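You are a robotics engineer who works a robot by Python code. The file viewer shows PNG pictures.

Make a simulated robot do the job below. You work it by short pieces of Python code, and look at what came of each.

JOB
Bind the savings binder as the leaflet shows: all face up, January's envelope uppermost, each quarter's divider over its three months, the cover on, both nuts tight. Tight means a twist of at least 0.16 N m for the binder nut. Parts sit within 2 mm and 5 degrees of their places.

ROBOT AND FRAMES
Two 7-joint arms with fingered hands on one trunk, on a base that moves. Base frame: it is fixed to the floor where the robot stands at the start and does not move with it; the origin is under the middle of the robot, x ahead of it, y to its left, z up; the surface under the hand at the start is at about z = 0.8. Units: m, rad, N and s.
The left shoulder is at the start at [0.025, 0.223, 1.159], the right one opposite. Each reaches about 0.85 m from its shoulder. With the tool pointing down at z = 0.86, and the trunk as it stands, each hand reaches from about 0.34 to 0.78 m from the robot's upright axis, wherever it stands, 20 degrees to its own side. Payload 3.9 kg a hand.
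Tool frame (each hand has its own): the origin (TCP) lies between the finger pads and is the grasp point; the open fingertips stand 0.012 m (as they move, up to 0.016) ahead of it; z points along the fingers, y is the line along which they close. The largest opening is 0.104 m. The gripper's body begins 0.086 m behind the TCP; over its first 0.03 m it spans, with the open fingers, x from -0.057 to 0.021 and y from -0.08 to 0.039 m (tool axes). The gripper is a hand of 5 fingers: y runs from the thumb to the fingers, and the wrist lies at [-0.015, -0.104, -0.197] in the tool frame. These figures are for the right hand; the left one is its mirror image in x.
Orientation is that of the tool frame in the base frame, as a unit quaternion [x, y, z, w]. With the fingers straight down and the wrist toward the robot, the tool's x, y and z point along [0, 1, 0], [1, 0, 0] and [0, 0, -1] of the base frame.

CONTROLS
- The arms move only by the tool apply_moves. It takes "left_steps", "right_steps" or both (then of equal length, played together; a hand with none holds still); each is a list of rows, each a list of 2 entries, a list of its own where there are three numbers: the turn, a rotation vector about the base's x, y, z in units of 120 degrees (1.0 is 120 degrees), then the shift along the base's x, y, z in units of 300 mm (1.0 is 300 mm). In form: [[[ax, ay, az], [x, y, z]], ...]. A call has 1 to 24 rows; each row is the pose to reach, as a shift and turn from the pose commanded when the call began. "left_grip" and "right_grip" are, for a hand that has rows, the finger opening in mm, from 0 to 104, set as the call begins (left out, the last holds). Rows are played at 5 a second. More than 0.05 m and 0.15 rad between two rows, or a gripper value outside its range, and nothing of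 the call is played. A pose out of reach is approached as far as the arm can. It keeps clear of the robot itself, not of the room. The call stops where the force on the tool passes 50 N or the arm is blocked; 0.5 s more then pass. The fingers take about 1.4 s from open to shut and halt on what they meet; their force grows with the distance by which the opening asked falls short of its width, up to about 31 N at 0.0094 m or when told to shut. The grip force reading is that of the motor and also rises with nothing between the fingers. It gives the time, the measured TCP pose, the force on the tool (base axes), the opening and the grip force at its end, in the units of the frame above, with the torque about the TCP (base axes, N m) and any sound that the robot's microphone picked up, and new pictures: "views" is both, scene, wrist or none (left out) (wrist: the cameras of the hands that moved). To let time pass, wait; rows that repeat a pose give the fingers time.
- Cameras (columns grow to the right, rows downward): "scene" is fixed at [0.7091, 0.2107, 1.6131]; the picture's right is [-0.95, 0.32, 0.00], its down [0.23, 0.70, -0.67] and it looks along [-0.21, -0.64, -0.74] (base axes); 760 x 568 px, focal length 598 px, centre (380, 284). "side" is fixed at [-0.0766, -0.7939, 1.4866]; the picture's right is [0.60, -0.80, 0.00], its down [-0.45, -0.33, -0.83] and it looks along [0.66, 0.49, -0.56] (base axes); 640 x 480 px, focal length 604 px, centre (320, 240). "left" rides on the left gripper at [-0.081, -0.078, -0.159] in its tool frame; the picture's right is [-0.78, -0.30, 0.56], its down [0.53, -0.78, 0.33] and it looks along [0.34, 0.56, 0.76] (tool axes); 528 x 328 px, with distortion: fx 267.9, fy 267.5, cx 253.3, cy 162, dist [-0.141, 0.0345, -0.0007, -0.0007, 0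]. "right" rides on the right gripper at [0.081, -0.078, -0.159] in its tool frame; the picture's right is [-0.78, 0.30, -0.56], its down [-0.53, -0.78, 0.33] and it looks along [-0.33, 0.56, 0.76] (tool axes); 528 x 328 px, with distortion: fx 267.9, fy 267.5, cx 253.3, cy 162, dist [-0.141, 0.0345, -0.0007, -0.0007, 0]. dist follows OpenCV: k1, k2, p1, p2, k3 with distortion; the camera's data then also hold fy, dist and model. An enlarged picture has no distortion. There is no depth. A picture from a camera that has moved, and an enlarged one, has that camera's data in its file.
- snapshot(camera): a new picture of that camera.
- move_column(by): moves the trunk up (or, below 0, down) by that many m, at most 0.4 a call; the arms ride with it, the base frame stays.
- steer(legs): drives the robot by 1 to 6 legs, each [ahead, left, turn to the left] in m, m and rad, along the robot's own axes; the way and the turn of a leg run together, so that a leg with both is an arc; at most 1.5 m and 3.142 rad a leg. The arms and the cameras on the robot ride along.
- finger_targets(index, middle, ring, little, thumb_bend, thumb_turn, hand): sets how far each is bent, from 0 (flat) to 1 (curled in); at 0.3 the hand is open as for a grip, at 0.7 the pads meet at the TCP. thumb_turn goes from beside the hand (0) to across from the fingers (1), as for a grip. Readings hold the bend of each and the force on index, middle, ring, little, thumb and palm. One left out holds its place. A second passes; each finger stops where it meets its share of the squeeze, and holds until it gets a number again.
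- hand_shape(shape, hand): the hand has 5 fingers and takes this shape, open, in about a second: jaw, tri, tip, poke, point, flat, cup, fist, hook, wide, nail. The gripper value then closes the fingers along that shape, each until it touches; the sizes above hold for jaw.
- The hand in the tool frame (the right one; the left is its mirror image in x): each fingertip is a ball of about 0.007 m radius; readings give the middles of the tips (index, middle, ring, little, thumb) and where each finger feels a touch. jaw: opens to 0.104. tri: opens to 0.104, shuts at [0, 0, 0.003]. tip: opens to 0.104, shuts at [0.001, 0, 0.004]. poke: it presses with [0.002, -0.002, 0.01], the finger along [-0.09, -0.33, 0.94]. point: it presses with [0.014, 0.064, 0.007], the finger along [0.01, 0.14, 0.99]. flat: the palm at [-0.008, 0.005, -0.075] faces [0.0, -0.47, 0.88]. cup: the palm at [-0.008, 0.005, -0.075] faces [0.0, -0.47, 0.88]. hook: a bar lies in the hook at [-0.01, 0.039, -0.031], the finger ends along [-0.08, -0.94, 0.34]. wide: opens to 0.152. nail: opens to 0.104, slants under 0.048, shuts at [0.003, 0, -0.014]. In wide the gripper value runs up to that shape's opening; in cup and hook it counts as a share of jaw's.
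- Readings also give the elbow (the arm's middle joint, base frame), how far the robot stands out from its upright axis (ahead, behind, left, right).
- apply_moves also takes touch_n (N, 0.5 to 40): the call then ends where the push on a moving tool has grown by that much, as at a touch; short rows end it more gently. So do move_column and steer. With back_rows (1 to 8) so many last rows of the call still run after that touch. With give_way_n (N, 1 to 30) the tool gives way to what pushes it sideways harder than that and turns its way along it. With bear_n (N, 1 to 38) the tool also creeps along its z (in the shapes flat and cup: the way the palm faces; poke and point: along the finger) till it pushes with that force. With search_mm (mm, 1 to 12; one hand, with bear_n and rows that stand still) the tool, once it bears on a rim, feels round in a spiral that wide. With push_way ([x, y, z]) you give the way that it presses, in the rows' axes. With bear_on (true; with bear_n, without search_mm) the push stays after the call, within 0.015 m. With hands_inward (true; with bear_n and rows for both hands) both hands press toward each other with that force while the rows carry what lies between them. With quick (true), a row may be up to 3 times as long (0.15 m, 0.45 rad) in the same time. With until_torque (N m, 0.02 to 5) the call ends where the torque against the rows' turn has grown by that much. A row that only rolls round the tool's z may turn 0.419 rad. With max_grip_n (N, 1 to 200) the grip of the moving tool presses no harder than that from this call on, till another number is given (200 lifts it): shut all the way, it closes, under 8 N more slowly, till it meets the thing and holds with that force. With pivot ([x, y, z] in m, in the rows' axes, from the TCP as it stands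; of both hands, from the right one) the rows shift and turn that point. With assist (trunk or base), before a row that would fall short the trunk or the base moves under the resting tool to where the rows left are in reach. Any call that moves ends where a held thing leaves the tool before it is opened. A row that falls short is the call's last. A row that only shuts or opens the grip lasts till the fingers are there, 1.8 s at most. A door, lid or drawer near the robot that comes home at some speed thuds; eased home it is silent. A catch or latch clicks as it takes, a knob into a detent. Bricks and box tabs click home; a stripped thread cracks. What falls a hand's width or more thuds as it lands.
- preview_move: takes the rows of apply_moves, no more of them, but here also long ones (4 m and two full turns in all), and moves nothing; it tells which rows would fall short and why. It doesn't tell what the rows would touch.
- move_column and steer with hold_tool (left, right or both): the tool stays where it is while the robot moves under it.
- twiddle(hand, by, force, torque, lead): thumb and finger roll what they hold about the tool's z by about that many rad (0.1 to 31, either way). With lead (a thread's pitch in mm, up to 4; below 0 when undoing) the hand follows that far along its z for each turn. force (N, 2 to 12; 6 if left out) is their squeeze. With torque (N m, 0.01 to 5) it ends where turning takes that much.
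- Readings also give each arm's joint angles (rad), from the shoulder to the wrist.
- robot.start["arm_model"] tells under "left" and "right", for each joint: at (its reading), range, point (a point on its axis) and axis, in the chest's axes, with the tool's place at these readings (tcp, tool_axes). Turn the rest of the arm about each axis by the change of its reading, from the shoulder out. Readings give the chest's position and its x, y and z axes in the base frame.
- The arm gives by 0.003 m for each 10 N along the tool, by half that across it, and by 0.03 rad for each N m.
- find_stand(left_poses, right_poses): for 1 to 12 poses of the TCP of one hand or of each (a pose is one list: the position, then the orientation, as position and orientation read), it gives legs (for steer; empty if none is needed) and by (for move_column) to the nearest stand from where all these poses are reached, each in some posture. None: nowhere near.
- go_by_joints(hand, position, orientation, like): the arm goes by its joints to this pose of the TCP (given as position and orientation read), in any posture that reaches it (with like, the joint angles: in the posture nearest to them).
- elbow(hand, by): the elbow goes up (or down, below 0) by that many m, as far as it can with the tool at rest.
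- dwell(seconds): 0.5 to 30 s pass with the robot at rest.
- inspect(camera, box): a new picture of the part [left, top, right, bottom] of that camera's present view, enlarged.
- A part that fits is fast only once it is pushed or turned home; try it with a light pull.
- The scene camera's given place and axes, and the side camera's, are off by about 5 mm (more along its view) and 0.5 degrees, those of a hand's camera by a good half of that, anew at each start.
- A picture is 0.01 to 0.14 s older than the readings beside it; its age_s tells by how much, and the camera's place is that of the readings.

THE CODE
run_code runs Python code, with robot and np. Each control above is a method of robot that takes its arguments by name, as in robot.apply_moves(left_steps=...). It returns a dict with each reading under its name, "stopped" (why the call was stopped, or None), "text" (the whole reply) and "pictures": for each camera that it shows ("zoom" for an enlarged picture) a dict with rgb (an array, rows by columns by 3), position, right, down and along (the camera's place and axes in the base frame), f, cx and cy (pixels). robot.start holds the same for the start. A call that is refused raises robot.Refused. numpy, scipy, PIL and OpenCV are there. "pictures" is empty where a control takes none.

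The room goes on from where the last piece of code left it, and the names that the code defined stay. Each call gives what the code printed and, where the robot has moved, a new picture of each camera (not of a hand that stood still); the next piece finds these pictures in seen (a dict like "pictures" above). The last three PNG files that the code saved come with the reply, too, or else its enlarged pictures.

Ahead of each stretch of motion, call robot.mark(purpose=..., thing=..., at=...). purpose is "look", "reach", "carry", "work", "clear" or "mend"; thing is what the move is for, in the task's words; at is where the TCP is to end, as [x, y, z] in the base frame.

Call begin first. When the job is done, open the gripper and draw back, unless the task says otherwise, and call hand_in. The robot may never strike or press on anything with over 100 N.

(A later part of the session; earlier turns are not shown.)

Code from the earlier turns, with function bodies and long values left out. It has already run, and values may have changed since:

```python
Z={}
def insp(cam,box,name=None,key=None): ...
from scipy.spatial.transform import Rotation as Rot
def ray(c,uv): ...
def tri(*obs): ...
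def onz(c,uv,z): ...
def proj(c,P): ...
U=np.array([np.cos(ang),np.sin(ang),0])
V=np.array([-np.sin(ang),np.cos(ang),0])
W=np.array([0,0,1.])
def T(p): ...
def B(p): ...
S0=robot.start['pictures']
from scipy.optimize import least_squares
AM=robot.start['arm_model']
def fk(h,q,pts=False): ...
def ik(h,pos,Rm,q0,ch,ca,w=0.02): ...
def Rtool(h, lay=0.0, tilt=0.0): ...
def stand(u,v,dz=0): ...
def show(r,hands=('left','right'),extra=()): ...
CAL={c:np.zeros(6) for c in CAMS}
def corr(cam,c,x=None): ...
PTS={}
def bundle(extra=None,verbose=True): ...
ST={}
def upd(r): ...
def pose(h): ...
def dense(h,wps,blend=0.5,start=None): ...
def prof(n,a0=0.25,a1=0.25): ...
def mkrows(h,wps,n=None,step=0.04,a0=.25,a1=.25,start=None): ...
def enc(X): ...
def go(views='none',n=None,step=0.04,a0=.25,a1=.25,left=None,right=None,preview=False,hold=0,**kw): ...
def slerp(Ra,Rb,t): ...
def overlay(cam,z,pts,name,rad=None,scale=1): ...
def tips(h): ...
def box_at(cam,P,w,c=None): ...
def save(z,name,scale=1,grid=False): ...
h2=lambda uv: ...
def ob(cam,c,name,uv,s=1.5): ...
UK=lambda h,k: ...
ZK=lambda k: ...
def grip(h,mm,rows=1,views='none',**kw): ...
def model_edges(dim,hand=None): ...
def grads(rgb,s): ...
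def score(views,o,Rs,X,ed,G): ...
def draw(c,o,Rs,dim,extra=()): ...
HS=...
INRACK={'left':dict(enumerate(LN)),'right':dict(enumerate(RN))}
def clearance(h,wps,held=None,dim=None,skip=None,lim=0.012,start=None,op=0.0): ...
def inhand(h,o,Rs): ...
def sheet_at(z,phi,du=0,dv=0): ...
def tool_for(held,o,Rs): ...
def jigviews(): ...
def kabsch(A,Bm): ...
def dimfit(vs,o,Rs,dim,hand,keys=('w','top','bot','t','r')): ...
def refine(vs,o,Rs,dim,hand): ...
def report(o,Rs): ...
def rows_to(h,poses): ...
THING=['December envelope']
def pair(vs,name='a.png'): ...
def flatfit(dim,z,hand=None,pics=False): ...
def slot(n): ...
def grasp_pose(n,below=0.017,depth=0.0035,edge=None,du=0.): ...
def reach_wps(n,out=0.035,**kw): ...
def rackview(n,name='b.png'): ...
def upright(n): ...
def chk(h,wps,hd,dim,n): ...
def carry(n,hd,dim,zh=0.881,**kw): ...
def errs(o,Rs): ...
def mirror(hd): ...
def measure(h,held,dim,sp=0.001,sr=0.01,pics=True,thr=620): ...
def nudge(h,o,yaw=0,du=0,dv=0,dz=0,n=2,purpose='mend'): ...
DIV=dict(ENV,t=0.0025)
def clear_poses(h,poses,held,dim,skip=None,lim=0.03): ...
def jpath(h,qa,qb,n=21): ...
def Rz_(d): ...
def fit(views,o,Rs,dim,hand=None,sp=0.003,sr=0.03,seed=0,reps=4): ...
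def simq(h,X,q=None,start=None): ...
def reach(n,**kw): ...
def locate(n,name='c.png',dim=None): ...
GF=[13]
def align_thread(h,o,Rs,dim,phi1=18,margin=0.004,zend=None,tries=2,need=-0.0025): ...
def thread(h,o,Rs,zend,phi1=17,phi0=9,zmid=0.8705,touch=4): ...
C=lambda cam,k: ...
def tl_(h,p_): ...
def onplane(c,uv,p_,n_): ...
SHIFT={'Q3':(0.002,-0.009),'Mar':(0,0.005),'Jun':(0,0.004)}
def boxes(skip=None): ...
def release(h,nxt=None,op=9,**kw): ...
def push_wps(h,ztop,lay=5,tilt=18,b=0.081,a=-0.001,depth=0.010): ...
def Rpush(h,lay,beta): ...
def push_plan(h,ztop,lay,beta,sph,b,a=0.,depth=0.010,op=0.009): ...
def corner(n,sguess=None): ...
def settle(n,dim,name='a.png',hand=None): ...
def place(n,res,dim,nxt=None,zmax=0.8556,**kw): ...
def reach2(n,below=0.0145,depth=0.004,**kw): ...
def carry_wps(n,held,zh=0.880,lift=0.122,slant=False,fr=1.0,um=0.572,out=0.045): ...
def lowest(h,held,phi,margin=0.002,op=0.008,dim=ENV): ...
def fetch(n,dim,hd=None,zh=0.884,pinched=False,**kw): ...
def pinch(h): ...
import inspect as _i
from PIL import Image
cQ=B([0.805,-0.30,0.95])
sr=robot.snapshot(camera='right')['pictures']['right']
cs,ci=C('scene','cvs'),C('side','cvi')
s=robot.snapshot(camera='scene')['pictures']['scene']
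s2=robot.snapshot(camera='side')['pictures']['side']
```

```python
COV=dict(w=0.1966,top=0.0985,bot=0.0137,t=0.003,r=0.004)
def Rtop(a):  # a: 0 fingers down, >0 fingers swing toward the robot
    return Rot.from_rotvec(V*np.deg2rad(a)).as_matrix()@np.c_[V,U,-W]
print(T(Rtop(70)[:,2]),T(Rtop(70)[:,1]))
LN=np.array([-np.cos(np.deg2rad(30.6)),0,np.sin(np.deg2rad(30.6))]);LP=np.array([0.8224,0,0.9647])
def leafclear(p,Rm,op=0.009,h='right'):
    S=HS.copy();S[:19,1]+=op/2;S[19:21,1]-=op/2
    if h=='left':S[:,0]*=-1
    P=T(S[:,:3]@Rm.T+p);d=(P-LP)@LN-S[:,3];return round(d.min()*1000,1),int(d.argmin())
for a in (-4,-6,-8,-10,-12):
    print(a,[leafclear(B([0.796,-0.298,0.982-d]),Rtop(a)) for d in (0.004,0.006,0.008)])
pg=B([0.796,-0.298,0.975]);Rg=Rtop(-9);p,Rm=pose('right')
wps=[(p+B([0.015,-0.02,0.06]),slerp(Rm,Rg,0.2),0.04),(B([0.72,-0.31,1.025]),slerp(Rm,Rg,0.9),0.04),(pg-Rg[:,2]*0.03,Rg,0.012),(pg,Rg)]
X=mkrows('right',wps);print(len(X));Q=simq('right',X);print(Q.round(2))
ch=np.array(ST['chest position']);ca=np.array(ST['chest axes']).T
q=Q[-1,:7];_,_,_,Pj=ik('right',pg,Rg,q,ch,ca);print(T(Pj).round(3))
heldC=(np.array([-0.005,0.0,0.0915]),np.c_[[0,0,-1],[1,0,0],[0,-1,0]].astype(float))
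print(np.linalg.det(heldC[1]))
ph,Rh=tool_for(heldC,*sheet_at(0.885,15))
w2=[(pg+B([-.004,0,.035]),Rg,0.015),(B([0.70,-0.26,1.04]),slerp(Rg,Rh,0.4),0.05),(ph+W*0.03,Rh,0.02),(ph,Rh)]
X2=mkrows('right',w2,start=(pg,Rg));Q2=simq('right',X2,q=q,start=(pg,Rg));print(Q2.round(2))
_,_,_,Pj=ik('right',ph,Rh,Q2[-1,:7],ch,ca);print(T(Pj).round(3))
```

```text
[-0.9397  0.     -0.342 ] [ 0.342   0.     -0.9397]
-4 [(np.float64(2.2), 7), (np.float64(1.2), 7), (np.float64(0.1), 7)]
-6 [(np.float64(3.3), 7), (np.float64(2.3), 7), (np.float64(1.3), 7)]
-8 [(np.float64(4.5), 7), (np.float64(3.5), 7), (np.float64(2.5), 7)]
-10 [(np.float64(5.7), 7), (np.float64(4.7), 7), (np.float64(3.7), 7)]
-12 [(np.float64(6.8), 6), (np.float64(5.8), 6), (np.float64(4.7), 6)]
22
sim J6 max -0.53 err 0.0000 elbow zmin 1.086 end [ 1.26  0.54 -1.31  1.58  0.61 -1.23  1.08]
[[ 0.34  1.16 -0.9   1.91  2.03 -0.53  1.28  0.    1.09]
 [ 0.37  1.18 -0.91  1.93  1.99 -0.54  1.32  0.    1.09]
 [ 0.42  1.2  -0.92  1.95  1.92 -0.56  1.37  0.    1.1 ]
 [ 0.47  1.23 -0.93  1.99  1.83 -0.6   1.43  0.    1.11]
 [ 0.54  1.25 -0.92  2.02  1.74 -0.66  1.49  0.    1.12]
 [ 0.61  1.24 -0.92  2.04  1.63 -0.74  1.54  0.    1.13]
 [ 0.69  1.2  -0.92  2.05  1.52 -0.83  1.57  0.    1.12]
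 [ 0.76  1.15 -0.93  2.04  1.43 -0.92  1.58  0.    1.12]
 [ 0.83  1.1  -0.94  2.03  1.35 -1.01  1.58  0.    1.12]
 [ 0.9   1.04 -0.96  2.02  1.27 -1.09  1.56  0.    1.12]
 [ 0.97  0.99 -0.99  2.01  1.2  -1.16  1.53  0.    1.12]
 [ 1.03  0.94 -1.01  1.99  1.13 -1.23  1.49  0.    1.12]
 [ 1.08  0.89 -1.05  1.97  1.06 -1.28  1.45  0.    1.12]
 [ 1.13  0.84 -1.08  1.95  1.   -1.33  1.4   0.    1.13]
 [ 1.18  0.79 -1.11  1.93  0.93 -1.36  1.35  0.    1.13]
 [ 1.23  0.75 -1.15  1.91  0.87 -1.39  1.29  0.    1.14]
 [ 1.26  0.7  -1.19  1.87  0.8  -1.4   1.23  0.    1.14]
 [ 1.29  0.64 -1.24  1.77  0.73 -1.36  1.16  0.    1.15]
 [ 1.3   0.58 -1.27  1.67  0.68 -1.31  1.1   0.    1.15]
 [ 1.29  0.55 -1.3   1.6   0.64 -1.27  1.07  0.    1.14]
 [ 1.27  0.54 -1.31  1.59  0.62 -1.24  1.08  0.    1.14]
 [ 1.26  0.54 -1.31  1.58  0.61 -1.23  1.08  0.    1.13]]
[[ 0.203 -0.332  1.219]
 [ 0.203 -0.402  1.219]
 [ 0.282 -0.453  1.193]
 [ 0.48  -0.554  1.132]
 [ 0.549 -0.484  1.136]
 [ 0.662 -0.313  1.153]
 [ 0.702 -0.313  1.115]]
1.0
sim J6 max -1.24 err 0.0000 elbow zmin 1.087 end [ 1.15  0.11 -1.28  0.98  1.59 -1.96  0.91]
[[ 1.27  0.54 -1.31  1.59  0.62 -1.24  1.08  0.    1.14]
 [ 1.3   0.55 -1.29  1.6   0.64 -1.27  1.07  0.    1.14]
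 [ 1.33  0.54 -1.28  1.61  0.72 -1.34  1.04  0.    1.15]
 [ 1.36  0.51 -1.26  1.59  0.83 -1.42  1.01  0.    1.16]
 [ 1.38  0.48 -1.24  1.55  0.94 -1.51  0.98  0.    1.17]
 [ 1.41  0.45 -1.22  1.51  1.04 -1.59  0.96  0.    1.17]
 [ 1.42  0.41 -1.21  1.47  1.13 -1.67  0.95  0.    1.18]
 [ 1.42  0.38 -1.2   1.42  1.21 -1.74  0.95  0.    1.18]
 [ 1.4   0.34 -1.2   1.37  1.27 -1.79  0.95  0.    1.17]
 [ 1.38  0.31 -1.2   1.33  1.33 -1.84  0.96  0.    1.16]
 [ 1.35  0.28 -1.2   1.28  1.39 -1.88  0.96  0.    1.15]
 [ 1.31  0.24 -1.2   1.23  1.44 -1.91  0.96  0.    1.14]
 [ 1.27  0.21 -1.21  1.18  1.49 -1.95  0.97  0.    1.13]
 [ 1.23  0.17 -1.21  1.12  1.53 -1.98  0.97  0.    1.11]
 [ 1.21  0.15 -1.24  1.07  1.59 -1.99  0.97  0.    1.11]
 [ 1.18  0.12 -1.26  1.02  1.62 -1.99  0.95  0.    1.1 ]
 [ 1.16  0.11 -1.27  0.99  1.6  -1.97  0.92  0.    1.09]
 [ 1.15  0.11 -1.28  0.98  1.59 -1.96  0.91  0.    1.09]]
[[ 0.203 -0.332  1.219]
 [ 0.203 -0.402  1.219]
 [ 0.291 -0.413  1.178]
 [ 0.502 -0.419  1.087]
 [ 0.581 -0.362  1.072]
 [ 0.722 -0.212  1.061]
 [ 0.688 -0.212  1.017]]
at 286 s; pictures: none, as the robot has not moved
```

```python
def ik_e(h,pos,Rm,q0,ez,ch,ca):
    pl=ca.T@(pos-ch);Rl=ca.T@Rm;rg=np.array(AM[h]['range'])
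    def f(q):
        p,R_,P=fk(h,q,True);return np.r_[(p-pl)*10,Rot.from_matrix(R_@Rl.T).as_rotvec()*2,((ca@P[3]+ch)[2]-ez)*1.0]
    s=least_squares(f,np.clip(q0,rg[:,0]+.03,rg[:,1]-.03),bounds=(rg[:,0]+.02,rg[:,1]-.02))
    p,R_,P=fk(h,s.x,True);return s.x,np.linalg.norm(p-pl),np.linalg.norm(Rot.from_matrix(R_@Rl.T).as_rotvec()),(ca@P.T).T+ch
def Ry(b): return Rot.from_rotvec([0,np.deg2rad(b),0]).as_matrix()
print(T((Rtop(0)@Ry(15))[:,2]))
for beta in (0,10,20):
  for phi in (10,18):
    Rr=Ry(beta);hC=(Rr.T@heldC[0],Rr.T@heldC[1])
    ph,Rh=tool_for(hC,*sheet_at(0.862,phi));q0=Q2[-1,:7];out=[]
    for ez in (1.09,1.15,1.2,1.25):
        q0,e,er,Pj=ik_e('right',ph,Rh,q0,ez,ch,ca);out.append((round(T(Pj[3])[2],3),round(T(Pj[3])[1],2),round(q0[5],2),round(q0[3],2),round(er,3)))
    print(beta,phi,[tuple(map(float,o_)) for o_ in out])
  print('leaf',[leafclear(B([0.796,-0.298,0.982-d]),Rtop(-9)@Ry(beta)) for d in (0.004,0.006,0.008)])
```

```text
[ 0.      0.2588 -0.9659]
0 10 [(1.09, -0.39, -1.91, 0.74, 0.0), (1.15, -0.38, -1.68, 0.74, 0.0), (1.185, -0.35, -1.57, 0.74, 0.001), (1.187, -0.35, -1.56, 0.76, 0.005)]
0 18 [(1.09, -0.43, -1.86, 1.02, 0.0), (1.15, -0.43, -1.63, 1.02, 0.0), (1.2, -0.4, -1.46, 1.02, 0.0), (1.237, -0.36, -1.35, 1.02, 0.001)]
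leaf [(np.float64(5.1), 7), (np.float64(4.1), 7), (np.float64(3.1), 7)]
10 10 [(1.09, -0.43, -1.79, 0.88, 0.0), (1.15, -0.42, -1.58, 0.88, 0.0), (1.197, -0.38, -1.45, 0.88, 0.0), (1.199, -0.38, -1.44, 0.89, 0.004)]
10 18 [(1.09, -0.46, -1.74, 1.12, 0.0), (1.15, -0.46, -1.52, 1.12, 0.0), (1.2, -0.44, -1.36, 1.12, 0.0), (1.246, -0.39, -1.23, 1.12, 0.0)]
leaf [(np.float64(3.7), 7), (np.float64(2.7), 7), (np.float64(1.7), 7)]
20 10 [(1.09, -0.47, -1.65, 1.02, 0.0), (1.15, -0.46, -1.45, 1.02, 0.0), (1.2, -0.42, -1.33, 1.02, 0.0), (1.205, -0.42, -1.31, 1.02, 0.003)]
20 18 [(1.09, -0.5, -1.6, 1.23, 0.0), (1.15, -0.49, -1.39, 1.23, 0.0), (1.2, -0.47, -1.23, 1.23, 0.0), (1.249, -0.43, -1.11, 1.23, 0.0)]
leaf [(np.float64(1.0), 13), (np.float64(-0.0), 13), (np.float64(-1.1), 13)]
at 286 s; pictures: none, as the robot has not moved
```

```python
def Rdown(psi):  # fingers down, tool y turned psi degrees to the right of U
    return Rot.from_rotvec(-W*np.deg2rad(psi)).as_matrix()@np.c_[V,U,-W]
SHIFT['Cov']=(-0.004,0.0135)
print(boxes()['Cov'])
RgC=Rtop(-9)@Ry(4);pgC=B([0.7953,-0.2985,0.9752]);p,Rm=pose('right')
preC=pgC+B([-0.0012,0,0.023])
wR=[(p+B([0.018,-0.018,0.05]),slerp(Rm,RgC,0.18),0.04),(B([0.72,-0.31,1.025]),slerp(Rm,RgC,0.9),0.04),(preC+B([-0.004,0,0.018]),RgC,0.012),(preC,RgC)]
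print(clearance('right',wR,op=0.009,lim=0.02))
X=mkrows('right',wR,None,0.045,.2,.3);print(len(X));Q=simq('right',X)
p0,R0=pose('right');print([float(leafclear(p0+x[:3],Rot.from_rotvec(x[3:]).as_matrix()@R0)[0]) for x in X[-8:]],leafclear(pgC,RgC))
pl,Rl=pose('left');RN=Rdown(15);hovN=B([0.497,0.0716,0.872])
wL=[(pl+B([-0.01,0.06,0.02]),slerp(Rl,RN,0.4),0.04),(hovN,RN)]
print(clearance('left',wL,op=0.009,lim=0.03))
XL=mkrows('left',wL,len(X),0.045,.2,.3);QL=simq('left',XL);print(QL.round(2)[::3])
r=go(left=wL,right=wR,step=0.045,a0=.2,a1=.3,preview=True)
```

```text
(array([ 0.794 , -0.4013,  0.8646]), array([ 0.798 , -0.2055,  0.9826]))
{'hand-leaf1': (18.1, 1.0, 5), 'hand-leaf2': (6.4, 1.0, 13), 'hand-rackr0': (19.9, 0.0, 8), 'hand-Cov': (7.9, 1.0, 19), 'hand-leaf1b': (4.8, 1.0, 6)}
19
sim J6 max -0.53 err 0.0000 elbow zmin 1.087 end [ 1.27  0.57 -1.26  1.61  0.67 -1.22  1.07]
[105.9, 100.1, 94.1, 77.9, 53.8, 34.3, 21.5, 16.5] (np.float64(3.8), 7)
{'hand-rackl0': (21.0, 0.0, 8)}
sim J6 max -0.66 err 0.0000 elbow zmin 1.013 end [ 0.15  1.32 -0.72  2.44  0.44 -0.98  0.96]
[[ 0.08  0.92 -0.55  1.98  1.57 -0.66  1.51  0.    1.01]
 [ 0.16  1.01 -0.56  2.02  1.49 -0.76  1.43  0.    1.04]
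 [ 0.26  1.1  -0.57  2.1   1.37 -0.89  1.3   0.    1.07]
 [ 0.29  1.17 -0.6   2.19  1.17 -0.96  1.16  0.    1.09]
 [ 0.26  1.24 -0.65  2.31  0.89 -0.98  1.05  0.    1.11]
 [ 0.19  1.3  -0.69  2.4   0.59 -0.99  0.98  0.    1.12]
 [ 0.15  1.32 -0.72  2.44  0.44 -0.98  0.96  0.    1.13]]
19 every row is in reach
left fingertips at the last pose, as now bent (base frame): [[0.492, -0.137, 0.868], [0.503, -0.124, 0.868], [0.513, -0.111, 0.872], [0.524, -0.101, 0.884], [0.477, -0.117, 0.869]]
right fingertips at the last pose, as now bent (base frame): [[0.631, -0.58, 0.996], [0.626, -0.597, 0.995], [0.619, -0.612, 0.998], [0.613, -0.627, 1.009], [0.608, -0.577, 0.993]]
at 286 s; pictures: scene, side
```

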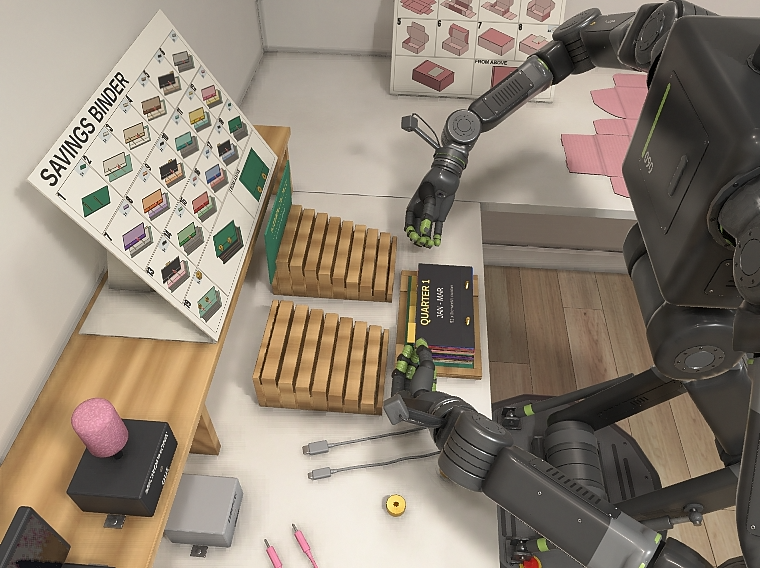

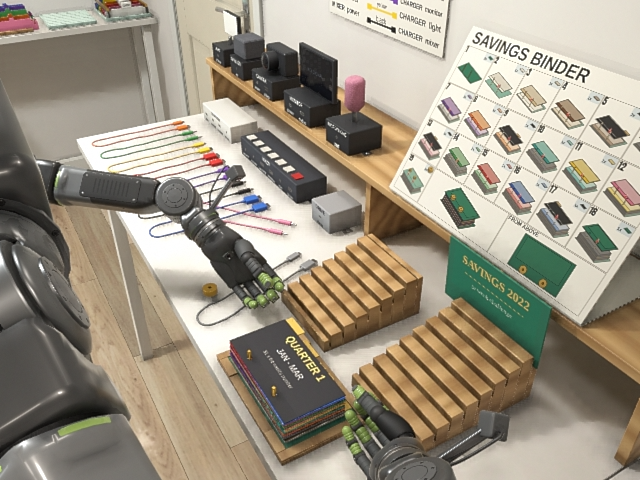

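```python
for nm,P_ in (('hov',hovN),('nut1',B([0.497,0.0716,0.813])),('nut2',B([0.569,0.132,0.813])),('postL',B([0.47,-0.161,0.868])),('postR',B([0.47,-0.241,0.868]))):
    for psi in (15,35,55,75):
        q0,e,er,Pj=ik_e('left',P_,Rdown(psi),QL[-1,:7],1.12,ch,ca);print(nm,psi,q0.round(2),round(e,4),T(Pj[3]).round(2),T(Pj[5]).round(2))
```

```text
hov 15 [ 0.08  1.3  -0.64  2.44  0.45 -1.    0.93] 0.0 [0.23 0.36 1.12] [0.4  0.11 1.07]
hov 35 [-0.11  1.29 -0.37  2.35  0.83 -0.81  0.33] 0.0 [0.21 0.36 1.12] [0.42 0.14 1.07]
hov 55 [-0.02  1.29 -0.39  2.24  1.26 -0.8  -0.29] 0.0 [0.22 0.36 1.12] [0.45 0.17 1.07]
hov 75 [ 0.25  1.28 -0.6   2.12  1.59 -0.93 -0.79] 0.0 [0.24 0.35 1.12] [0.48 0.18 1.07]
nut1 15 [ 0.39  1.29 -1.15  2.3   0.22 -0.86  1.12] 0.0 [0.25 0.35 1.12] [0.4  0.11 1.01]
nut1 35 [ 0.18  1.3  -0.85  2.22  0.62 -0.64  0.48] 0.0 [0.23 0.36 1.12] [0.42 0.14 1.01]
nut1 55 [ 0.24  1.3  -0.84  2.12  1.17 -0.6  -0.28] 0.0 [0.24 0.36 1.12] [0.45 0.17 1.01]
nut1 75 [ 0.46  1.27 -1.    2.    1.58 -0.74 -0.87] 0.0 [0.26 0.35 1.12] [0.48 0.18 1.01]
nut2 15 [ 0.38  1.28 -0.94  2.04  0.59 -0.7   0.76] 0.0 [0.25 0.35 1.12] [0.47 0.17 1.01]
nut2 35 [ 0.35  1.28 -0.86  1.94  1.1  -0.58  0.02] 0.0 [0.25 0.35 1.12] [0.49 0.2  1.01]
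nut2 55 [ 0.49  1.26 -0.95  1.81  1.6  -0.67 -0.7 ] 0.0 [0.27 0.35 1.12] [0.52 0.23 1.01]
nut2 75 [ 0.7   1.21 -1.12  1.67  1.87 -0.87 -1.19] 0.0 [0.3  0.34 1.12] [0.56 0.24 1.01]
postL 15 [ 1.29  0.39 -1.97  2.35  0.38 -1.59  1.84] 0.0 [0.5  0.15 1.12] [ 0.37 -0.12  1.07]
postL 35 [ 1.26  0.55 -1.92  2.36  0.36 -1.29  1.44] 0.0 [0.48 0.2  1.12] [ 0.39 -0.09  1.07]
postL 55 [ 1.23  0.66 -1.84  2.32  0.5  -1.    0.98] 0.0 [0.46 0.23 1.12] [ 0.42 -0.07  1.07]
postL 75 [ 1.21  0.71 -1.76  2.23  0.84 -0.81  0.39] 0.0 [0.45 0.24 1.12] [ 0.46 -0.06  1.07]
postR 15 [ 1.3   0.11 -1.93  2.16  0.5  -1.62  1.9 ] 0.0 [0.52 0.06 1.12] [ 0.37 -0.2   1.07]
postR 35 [ 1.29  0.25 -1.91  2.19  0.44 -1.36  1.55] 0.0 [0.51 0.11 1.12] [ 0.39 -0.17  1.07]
postR 55 [ 1.28  0.36 -1.87  2.18  0.52 -1.08  1.13] 0.0 [0.5  0.14 1.12] [ 0.42 -0.15  1.07]
postR 75 [ 1.27  0.42 -1.81  2.11  0.78 -0.85  0.6 ] 0.0 [0.49 0.16 1.12] [ 0.46 -0.14  1.07]
at 286 s; pictures: none, as the robot has not moved
```

```python
RN=Rdown(45);hovN=B([0.497,0.0716,0.868])
wL=[(pl+B([-0.01,0.06,0.015]),slerp(Rl,RN,0.4),0.04),(hovN,RN)]
print(clearance('left',wL,op=0.009,lim=0.03));QL=simq('left',mkrows('left',wL,19,0.045,.2,.3))
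assert QL[:,5].max()<-0.25
THING[0]='the cover'
robot.mark(purpose='reach',thing='the cover',at=preC.tolist())
r=go(left=wL,right=wR,step=0.045,a0=.2,a1=.3);show(r,('left','right'))
print('err',T(pose('right')[0]-preC)*1000,r['right_fingertips'])
cQ=B([0.797,-0.30,0.985])
zs=insp('scene',box_at('scene',cQ,127),'a.png','cvs2');zi=insp('side',box_at('side',cQ,107),'b.png','cvi2')
sr=robot.snapshot(camera='right')['pictures']['right'];zr=insp('right',box_at('right',cQ,150,sr),'c.png','cvr2')
```

```text
{'hand-rackl0': (21.0, 0.0, 8)}
sim J6 max -0.67 err 0.0000 elbow zmin 1.012 end [ 0.1   1.37 -0.6   2.29  1.02 -0.69  0.09]
t 291.2 stopped None
left T [0.4973 0.0728 0.8674] q [0.981, 0.194, -0.001, 0.0] F [-0.3  0.2 -0.1] M [-0.   -0.02  0.02] open 0.0083 gf 0.1 ff [0.1, 0.0, 0.0, 0.0, 0.1, 0.1]
   j [0.082, 1.374, -0.574, 2.286, 1.031, -0.695, 0.084] elb [0.226 0.363 1.146]
right T [ 0.7949 -0.2978  0.9982] q [0.828, 0.554, 0.073, 0.045] F [-0.   0.9 -0.4] M [-0.02 -0.01 -0.02] open 0.0082 gf 0.1 ff [0.0, 0.1, 0.1, 0.0, 0.0, 0.0]
   j [1.281, 0.572, -1.265, 1.611, 0.672, -1.218, 1.072] elb [ 0.477 -0.565  1.137]
err [0.8019 0.6884 0.    ] [[0.0061, 0.0111, 0.0035], [-0.0115, 0.0124, 0.0041], [-0.0282, 0.0116, -0.0005], [-0.0429, 0.0138, -0.0125], [-0.0003, -0.0114, 0.0029]]
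at 291 s; pictures: scene, right, left, side, a.png, b.png, c.png
```

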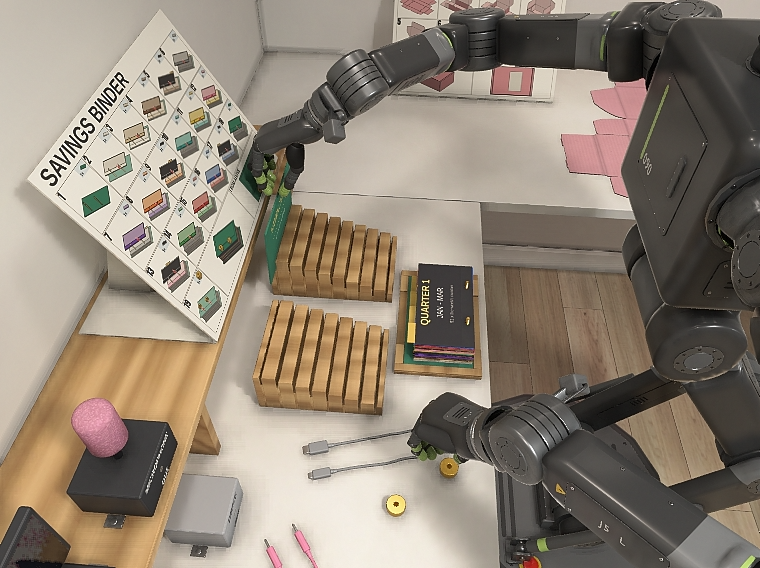

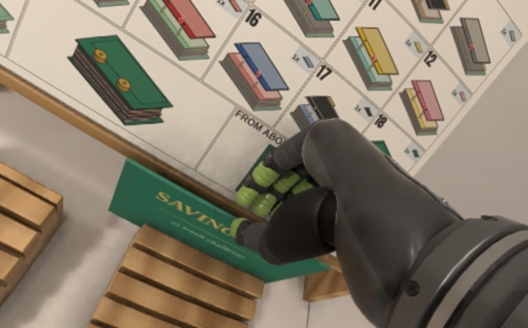

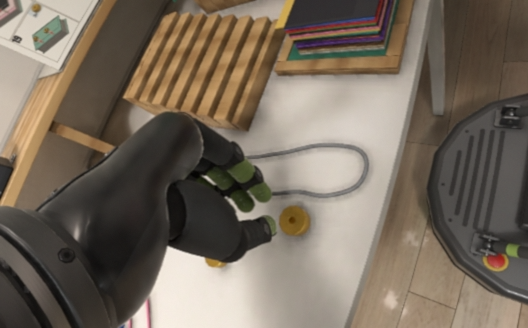

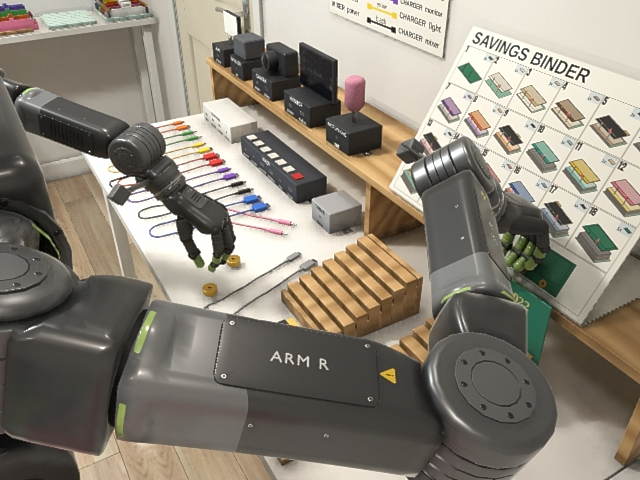

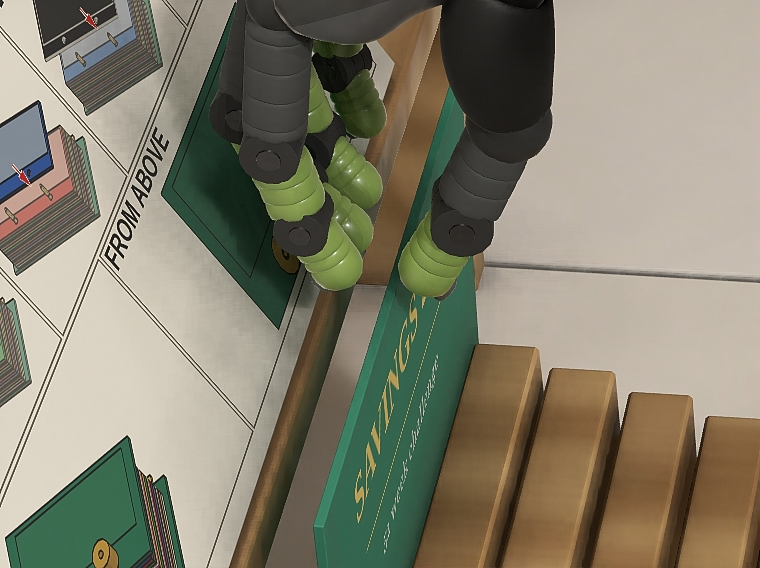

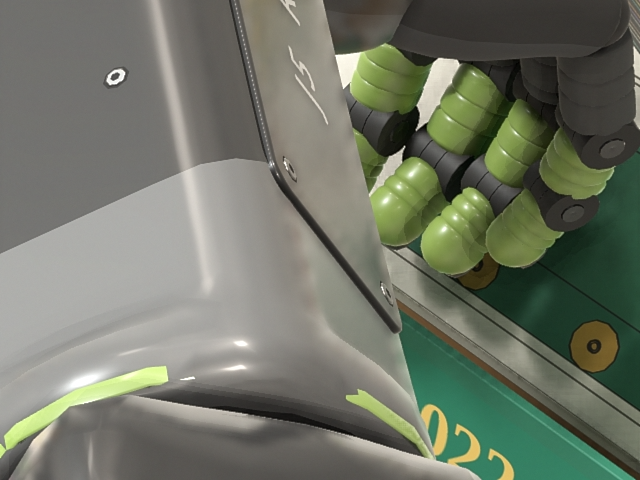

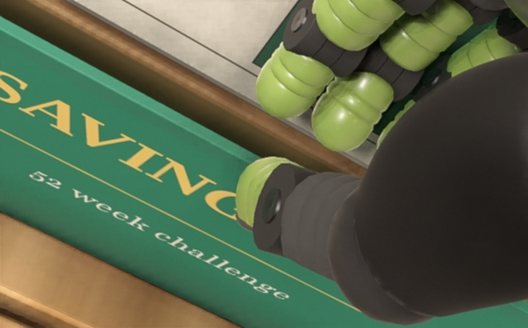

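```python
print({k:np.round(v,4) for k,v in CAL.items()})
p,Rm=pose('right');tp=[p+Rm@np.array(t_) for t_ in ST['right_fingertips']]
print(T(np.array(tp)).round(4))
edge=[PTS['cov TL']+(PTS['cov TR']-PTS['cov TL'])*s_ for s_ in np.linspace(0,1,21)]
overlay('scene',Z['cvs2'],tp+edge,'a.png',rad=[.007]*5+[0]*21)
overlay('right',Z['cvr2'],tp+edge,'b.png',rad=[.007]*5+[0]*21,scale=1.5)
```

```text
{'scene': array([-0.003 , -0.0015,  0.0028,  0.0069,  0.0101, -0.0062]), 'side': array([-0.0005, -0.0004, -0.0041,  0.0057, -0.0034, -0.0028]), 'left': array([-0.0006,  0.0007, -0.006 ,  0.0019, -0.0047, -0.0004]), 'right': array([ 0.0015, -0.0015, -0.0057,  0.0014,  0.0014, -0.0025])}
[[ 0.8063 -0.2915  0.9969]
 [ 0.8079 -0.309   0.9953]
 [ 0.8066 -0.326   0.9985]
 [ 0.807  -0.3415  1.0096]
 [ 0.7841 -0.2979  0.9935]]
at 291 s; pictures: a.png, b.png
```

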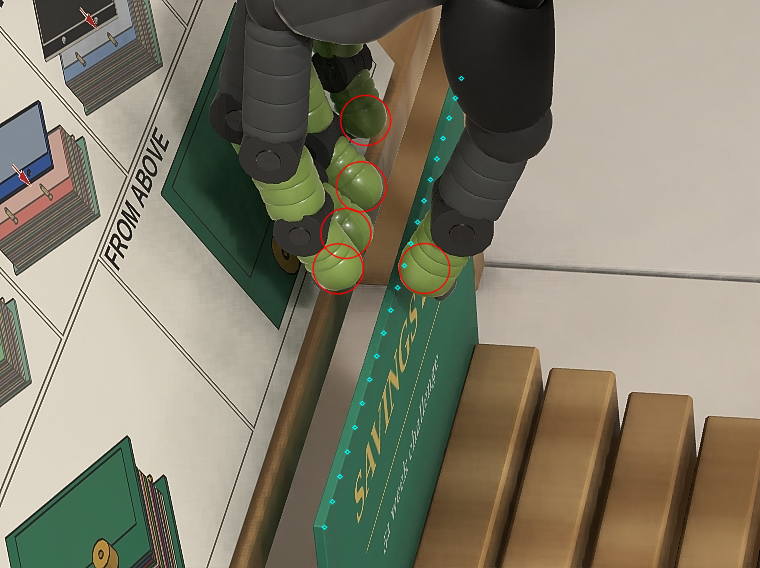

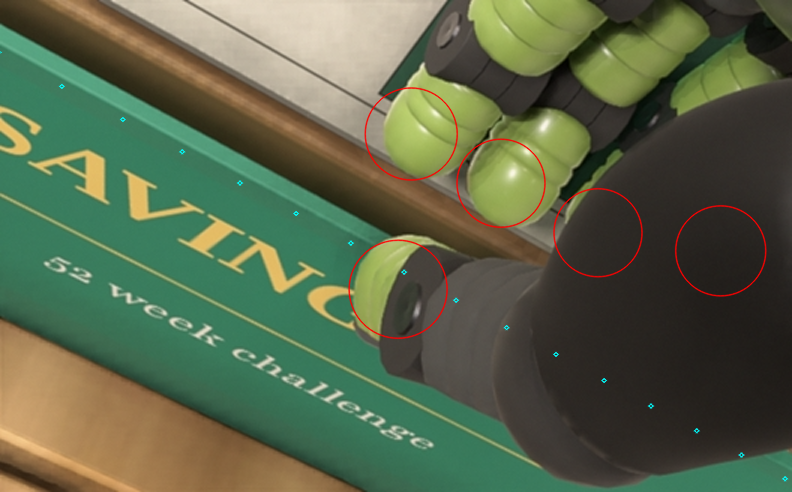

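```python
pgC=B([0.796,-0.2982,0.9752]);print(leafclear(pgC,RgC,0.0085))
robot.mark(purpose='reach',thing='the cover',at=pgC.tolist())
r=go(right=[(pgC,RgC)],n=5,a0=.2,a1=.4,touch_n=3);show(r,('right',));print(r['right_touch'])
p,Rm=pose('right');tp=[p+Rm@np.array(t_) for t_ in ST['right_fingertips']];print(T(np.array(tp)).round(4))
zs=insp('scene',box_at('scene',cQ,127),'a.png','cvs2')
sr=robot.snapshot(camera='right')['pictures']['right'];zr=insp('right',box_at('right',cQ,170,sr),'c.png','cvr2')
```

```text
(np.float64(3.4), 7)
t 292.7 stopped None
right T [ 0.797  -0.2975  0.9746] q [0.828, 0.554, 0.072, 0.046] F [ 0.4 -0.5 -1.3] M [0.03 0.01 0.02] open 0.0082 gf 0.1 ff [0.0, 0.0, 0.0, 0.0, 0.0, 0.0]
   j [1.239, 0.571, -1.276, 1.593, 0.632, -1.178, 1.082] elb [ 0.472 -0.563  1.125]
Traceback (most recent call last):
  File "code124", line 3, in <module>
    r=go(right=[(pgC,RgC)],n=5,a0=.2,a1=.4,touch_n=3);show(r,('right',));print(r['right_touch'])
                                                                               ~^^^^^^^^^^^^^^^
KeyError: 'right_touch'
at 293 s; pictures: scene, right, side
```

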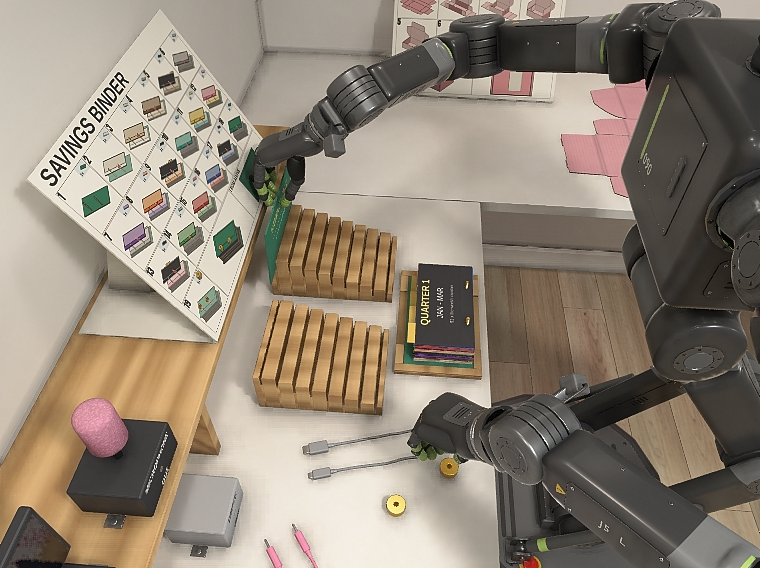

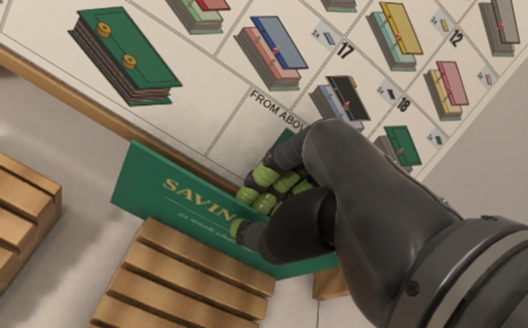

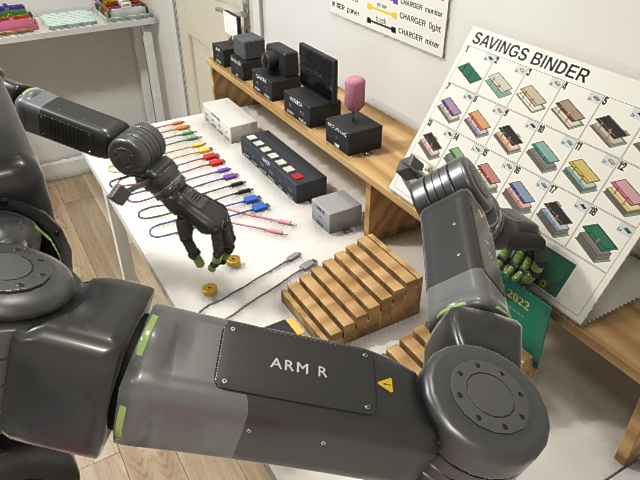

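```python
p,Rm=pose('right');t=T(p)
hC=(Ry(4).T@np.array([-0.3031-t[1],0,0.0985-(0.982-t[2])]),Ry(4).T@heldC[1]);print(hC)
ph,Rh=tool_for(hC,*sheet_at(0.895,22));print(T(ph))
wC=[(p+B([-.0015,0,.022]),Rtop(-7)@Ry(4),0.008),(p+B([-.008,0,.05]),Rtop(-3)@Ry(4),0.015),(B([0.69,-0.245,1.025]),slerp(Rm,Rh,0.6),0.06),(ph+B([0.01,0,0.025]),Rh,0.02),(ph,Rh)]
print(clearance('right',wC,hC,COV,skip='Cov',lim=0.03))
X=mkrows('right',wC,None,0.032,.3,.25);print(len(X));Q=simq('right',X);print(Q.round(2)[::3])
print(robot.preview_move(right_steps=enc(X))['text'])
zs=insp('scene',box_at('scene',cQ,127),'a.png','cvs2')
```

```text
(array([-0.012 ,  0.    ,  0.0905]), array([[ 0.0698,  0.9976,  0.    ],
       [ 0.    ,  0.    , -1.    ],
       [-0.9976,  0.0698,  0.    ]]))
[ 0.5544 -0.1958  0.9291]
{'hand-shelf': (10.4, 0.0, 5), 'hand-leaf1': (1.0, 0.0, 6), 'hand-leaf2': (8.0, 0.0, 13), 'hand-leaf1b': (-3.3, 0.0, 7), 'sheet-shelf': (14.9, 0.03, 112), 'sheet-leaf1': (19.4, 0.03, 113), 'sheet-pL': (25.5, 1.0, 72), 'sheet-pR': (25.6, 1.0, 36), 'sheet-rackr7': (19.2, 0.05, 9), 'sheet-rackr8': (-1.5, 0.0, 10), 'sheet-shelfL': (17.5, 0.03, 112), 'sheet-leaf1b': (29.2, 0.03, 114)}
20
sim J6 max -1.18 err 0.0000 elbow zmin 1.086 end [ 1.14  0.22 -1.21  1.23  1.57 -1.91  1.08]
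[[ 1.25  0.57 -1.27  1.58  0.66 -1.18  1.07  0.    1.13]
 [ 1.35  0.55 -1.23  1.55  0.84 -1.32  0.98  0.    1.16]
 [ 1.39  0.46 -1.2   1.45  1.06 -1.52  0.93  0.    1.17]
 [ 1.41  0.36 -1.19  1.31  1.26 -1.7   0.91  0.    1.17]
 [ 1.36  0.28 -1.18  1.23  1.41 -1.85  0.95  0.    1.16]
 [ 1.24  0.23 -1.19  1.22  1.55 -1.93  1.05  0.    1.12]
 [ 1.15  0.22 -1.21  1.23  1.58 -1.92  1.08  0.    1.09]]
every row is in reach
right fingertips at the last pose, as now bent (base frame): [[0.438, -0.39, 0.918], [0.431, -0.405, 0.916], [0.426, -0.422, 0.917], [0.43, -0.441, 0.92], [0.428, -0.392, 0.939]]
at 293 s; pictures: scene, side, a.png
```

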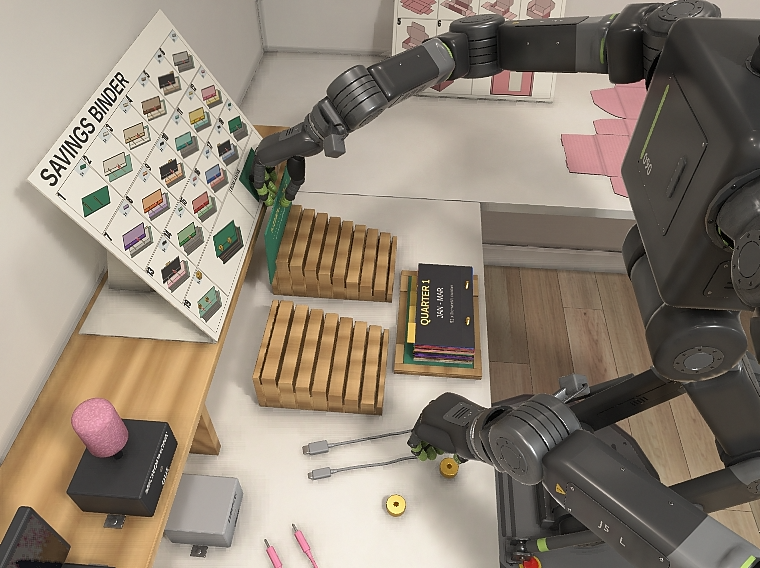

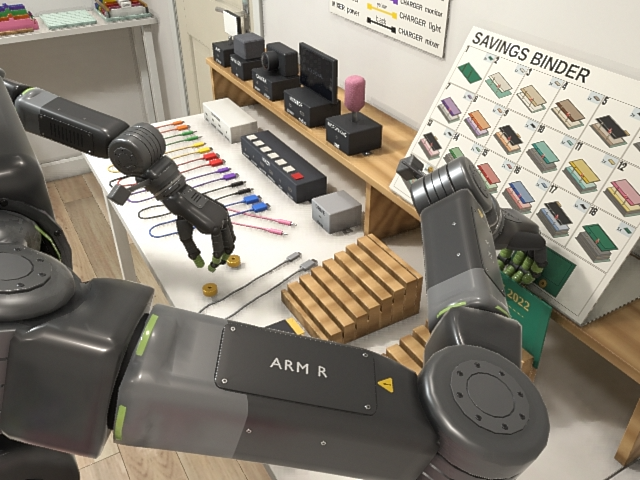

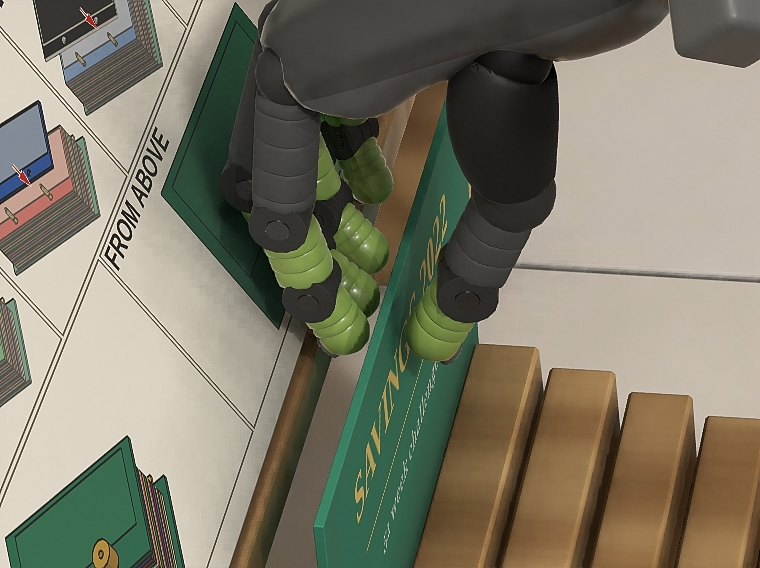

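```python
GF[0]=14
robot.mark(purpose='reach',thing='the cover',at=p.tolist())
okp=pinch('right');print(okp,ST['right_fingertips'],ST['right_force'] if 'right_force' in ST else '')
show(ST,('right',)) if 'stopped' in ST else None
if okp:
    del INRACK['right'][8];SHIFT.pop('Cov')
    robot.mark(purpose='carry',thing='the cover',at=ph.tolist())
    r=go(right=wC,step=0.032,a0=.3,a1=.25);show(r,('right',));print(r.get('right_touch'),r['right_fingertips'])
```

```text
pinch [3.0, 1.4, 1.9, 2.7, 9.0, 0.0] 0.002 [[0.0063, 0.0009, 0.003], [-0.0107, 0.0003, 0.0032], [-0.0278, 0.0006, 0.0003], [-0.0438, 0.0015, -0.0105], [-0.0007, -0.0018, 0.0029]] None
True [[0.0061, 0.0061, 0.0029], [-0.0111, 0.0075, 0.0032], [-0.0267, 0.0052, 0.0013], [-0.044, 0.007, -0.0122], [-0.0008, -0.0067, 0.0024]] [0.0, -0.2, -0.4]
t 293.6 stopped None
right T [ 0.7969 -0.2976  0.9745] q [0.827, 0.555, 0.072, 0.045] F [ 0.1 -0.2 -0.4] M [-0.06  0.01  0.17] open 0.002 gf 14.0 ff [3.0, 1.4, 1.9, 2.7, 9.0, 0.0]
   j [1.239, 0.571, -1.276, 1.593, 0.634, -1.178, 1.08] elb [ 0.472 -0.563  1.125]
t 298.2 stopped None
right T [ 0.5538 -0.1976  0.9289] q [0.703, 0.443, -0.286, -0.478] F [-1.3 -0.  -1.3] M [ 0.01 -0.05 -0.02] open 0.0009 gf 14.6 ff [7.6, 3.2, 1.0, 0.0, 11.5, 0.0]
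   j [1.258, 0.251, -1.422, 1.244, 1.731, -1.777, 1.075] elb [ 0.509 -0.467  1.121]
[[0.0067, 0.0028, 0.0039], [-0.0102, 0.0009, 0.0037], [-0.0269, -0.0004, -0.0005], None, [-0.0005, -0.0011, 0.0021]] [[0.0068, 0.0067, 0.0034], [-0.0107, 0.0055, 0.0026], [-0.0261, 0.0048, -0.0007], [-0.0428, 0.0067, -0.0128], [0.0008, -0.0061, 0.0026]]
at 298 s; pictures: scene, right, side
```

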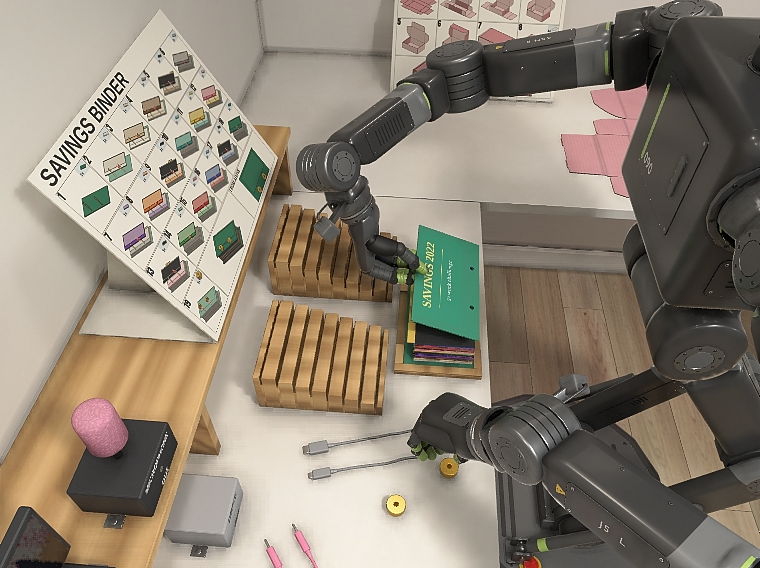

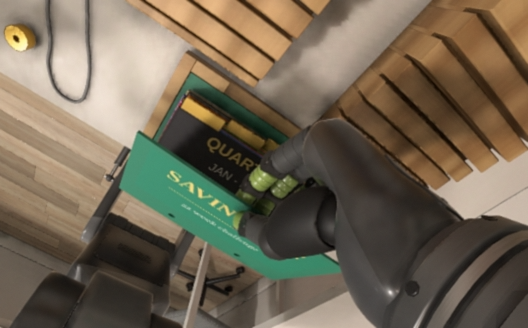

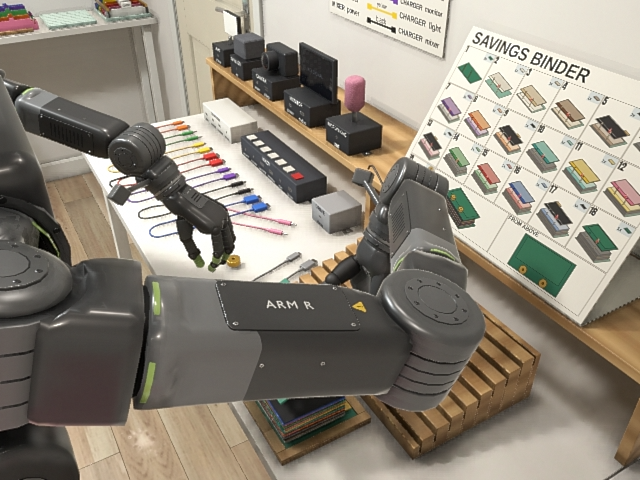

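```python
p,Rm=pose('right');q0=np.array(ST['right_joint angles'])
cside=corr('side',S0['side'])
for ez in (1.12,1.17,1.20,1.22,1.24,1.26):
    q0,e,er,Pj=ik_e('right',p,Rm,q0,ez,ch,ca)
    d=[]
    for P_ in (PTS['postL'],PTS['postR'],PTS['postR']+B([0,-.06,.02]),PTS['postL']+B([0,.06,.02])):
        a=cside['position'];dd=P_-a;dd/=np.linalg.norm(dd);S_=Pj[1]+np.linspace(0,1,30)[:,None]*(Pj[3]-Pj[1])-a
        d.append(np.linalg.norm(S_-np.outer(S_@dd,dd),axis=1).min())
    print(ez,q0.round(2),T(Pj[3]).round(3),np.round(d,3))
```

```text
1.12 [ 1.26  0.25 -1.43  1.24  1.73 -1.78  1.07] [ 0.509 -0.464  1.12 ] [0.014 0.042 0.057 0.012]
1.17 [ 1.44  0.25 -1.73  1.24  1.98 -1.6   1.02] [ 0.521 -0.464  1.17 ] [0.035 0.063 0.08  0.009]
1.2 [ 1.54  0.22 -1.91  1.24  2.13 -1.5   0.96] [ 0.526 -0.456  1.2  ] [0.048 0.077 0.094 0.022]
1.22 [ 1.61  0.19 -2.03  1.24  2.24 -1.43  0.92] [ 0.528 -0.448  1.22 ] [0.058 0.087 0.105 0.031]
1.24 [ 1.68  0.15 -2.16  1.24  2.36 -1.37  0.86] [ 0.528 -0.436  1.24 ] [0.068 0.098 0.116 0.041]
1.26 [ 1.75  0.1  -2.3   1.24  2.5  -1.31  0.79] [ 0.528 -0.421  1.26 ] [0.08  0.11  0.128 0.052]
at 298 s; pictures: none, as the robot has not moved
```

```python
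robot.mark(purpose='carry',thing='the cover',at=p.tolist())
r=robot.elbow(hand='right',by=0.12);upd(r);show(r,('right',));print(r['text'][:300])
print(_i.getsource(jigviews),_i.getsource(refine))
vs=[corr('scene',insp('scene',box_at('scene',B([0.51,-0.2,0.905]),170))),corr('side',insp('side',box_at('side',B([0.51,-0.2,0.905]),200)))]
p,Rm=pose('right');o0,Rs0=p+Rm@hC[0],Rm@hC[1]
Image.fromarray(draw(vs[0],o0,Rs0,COV,[PTS['postL'],PTS['postR']])).save('a.png');Image.fromarray(draw(vs[1],o0,Rs0,COV,[PTS['postL'],PTS['postR']])).save('b.png')
```

```text
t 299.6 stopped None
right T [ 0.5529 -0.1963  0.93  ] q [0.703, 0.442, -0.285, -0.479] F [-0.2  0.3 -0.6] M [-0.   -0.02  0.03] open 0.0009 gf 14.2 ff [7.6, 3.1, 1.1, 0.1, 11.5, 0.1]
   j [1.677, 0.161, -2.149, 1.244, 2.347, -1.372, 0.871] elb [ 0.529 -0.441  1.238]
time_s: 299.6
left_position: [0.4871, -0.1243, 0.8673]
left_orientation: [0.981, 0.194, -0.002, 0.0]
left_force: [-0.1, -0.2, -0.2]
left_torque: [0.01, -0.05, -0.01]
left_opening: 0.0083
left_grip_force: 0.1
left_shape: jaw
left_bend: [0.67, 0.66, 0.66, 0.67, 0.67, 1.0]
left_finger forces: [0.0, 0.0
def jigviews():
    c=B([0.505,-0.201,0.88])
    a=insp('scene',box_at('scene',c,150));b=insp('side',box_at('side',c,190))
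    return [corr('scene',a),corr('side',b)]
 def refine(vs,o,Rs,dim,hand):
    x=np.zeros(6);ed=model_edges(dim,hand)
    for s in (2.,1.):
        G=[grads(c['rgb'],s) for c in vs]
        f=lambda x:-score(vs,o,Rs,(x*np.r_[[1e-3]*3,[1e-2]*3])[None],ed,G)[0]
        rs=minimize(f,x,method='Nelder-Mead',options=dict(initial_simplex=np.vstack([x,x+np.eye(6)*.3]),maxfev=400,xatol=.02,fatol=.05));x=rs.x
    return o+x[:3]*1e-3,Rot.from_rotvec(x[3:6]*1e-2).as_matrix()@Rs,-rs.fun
at 300 s; pictures: scene, side, a.png, b.png
```

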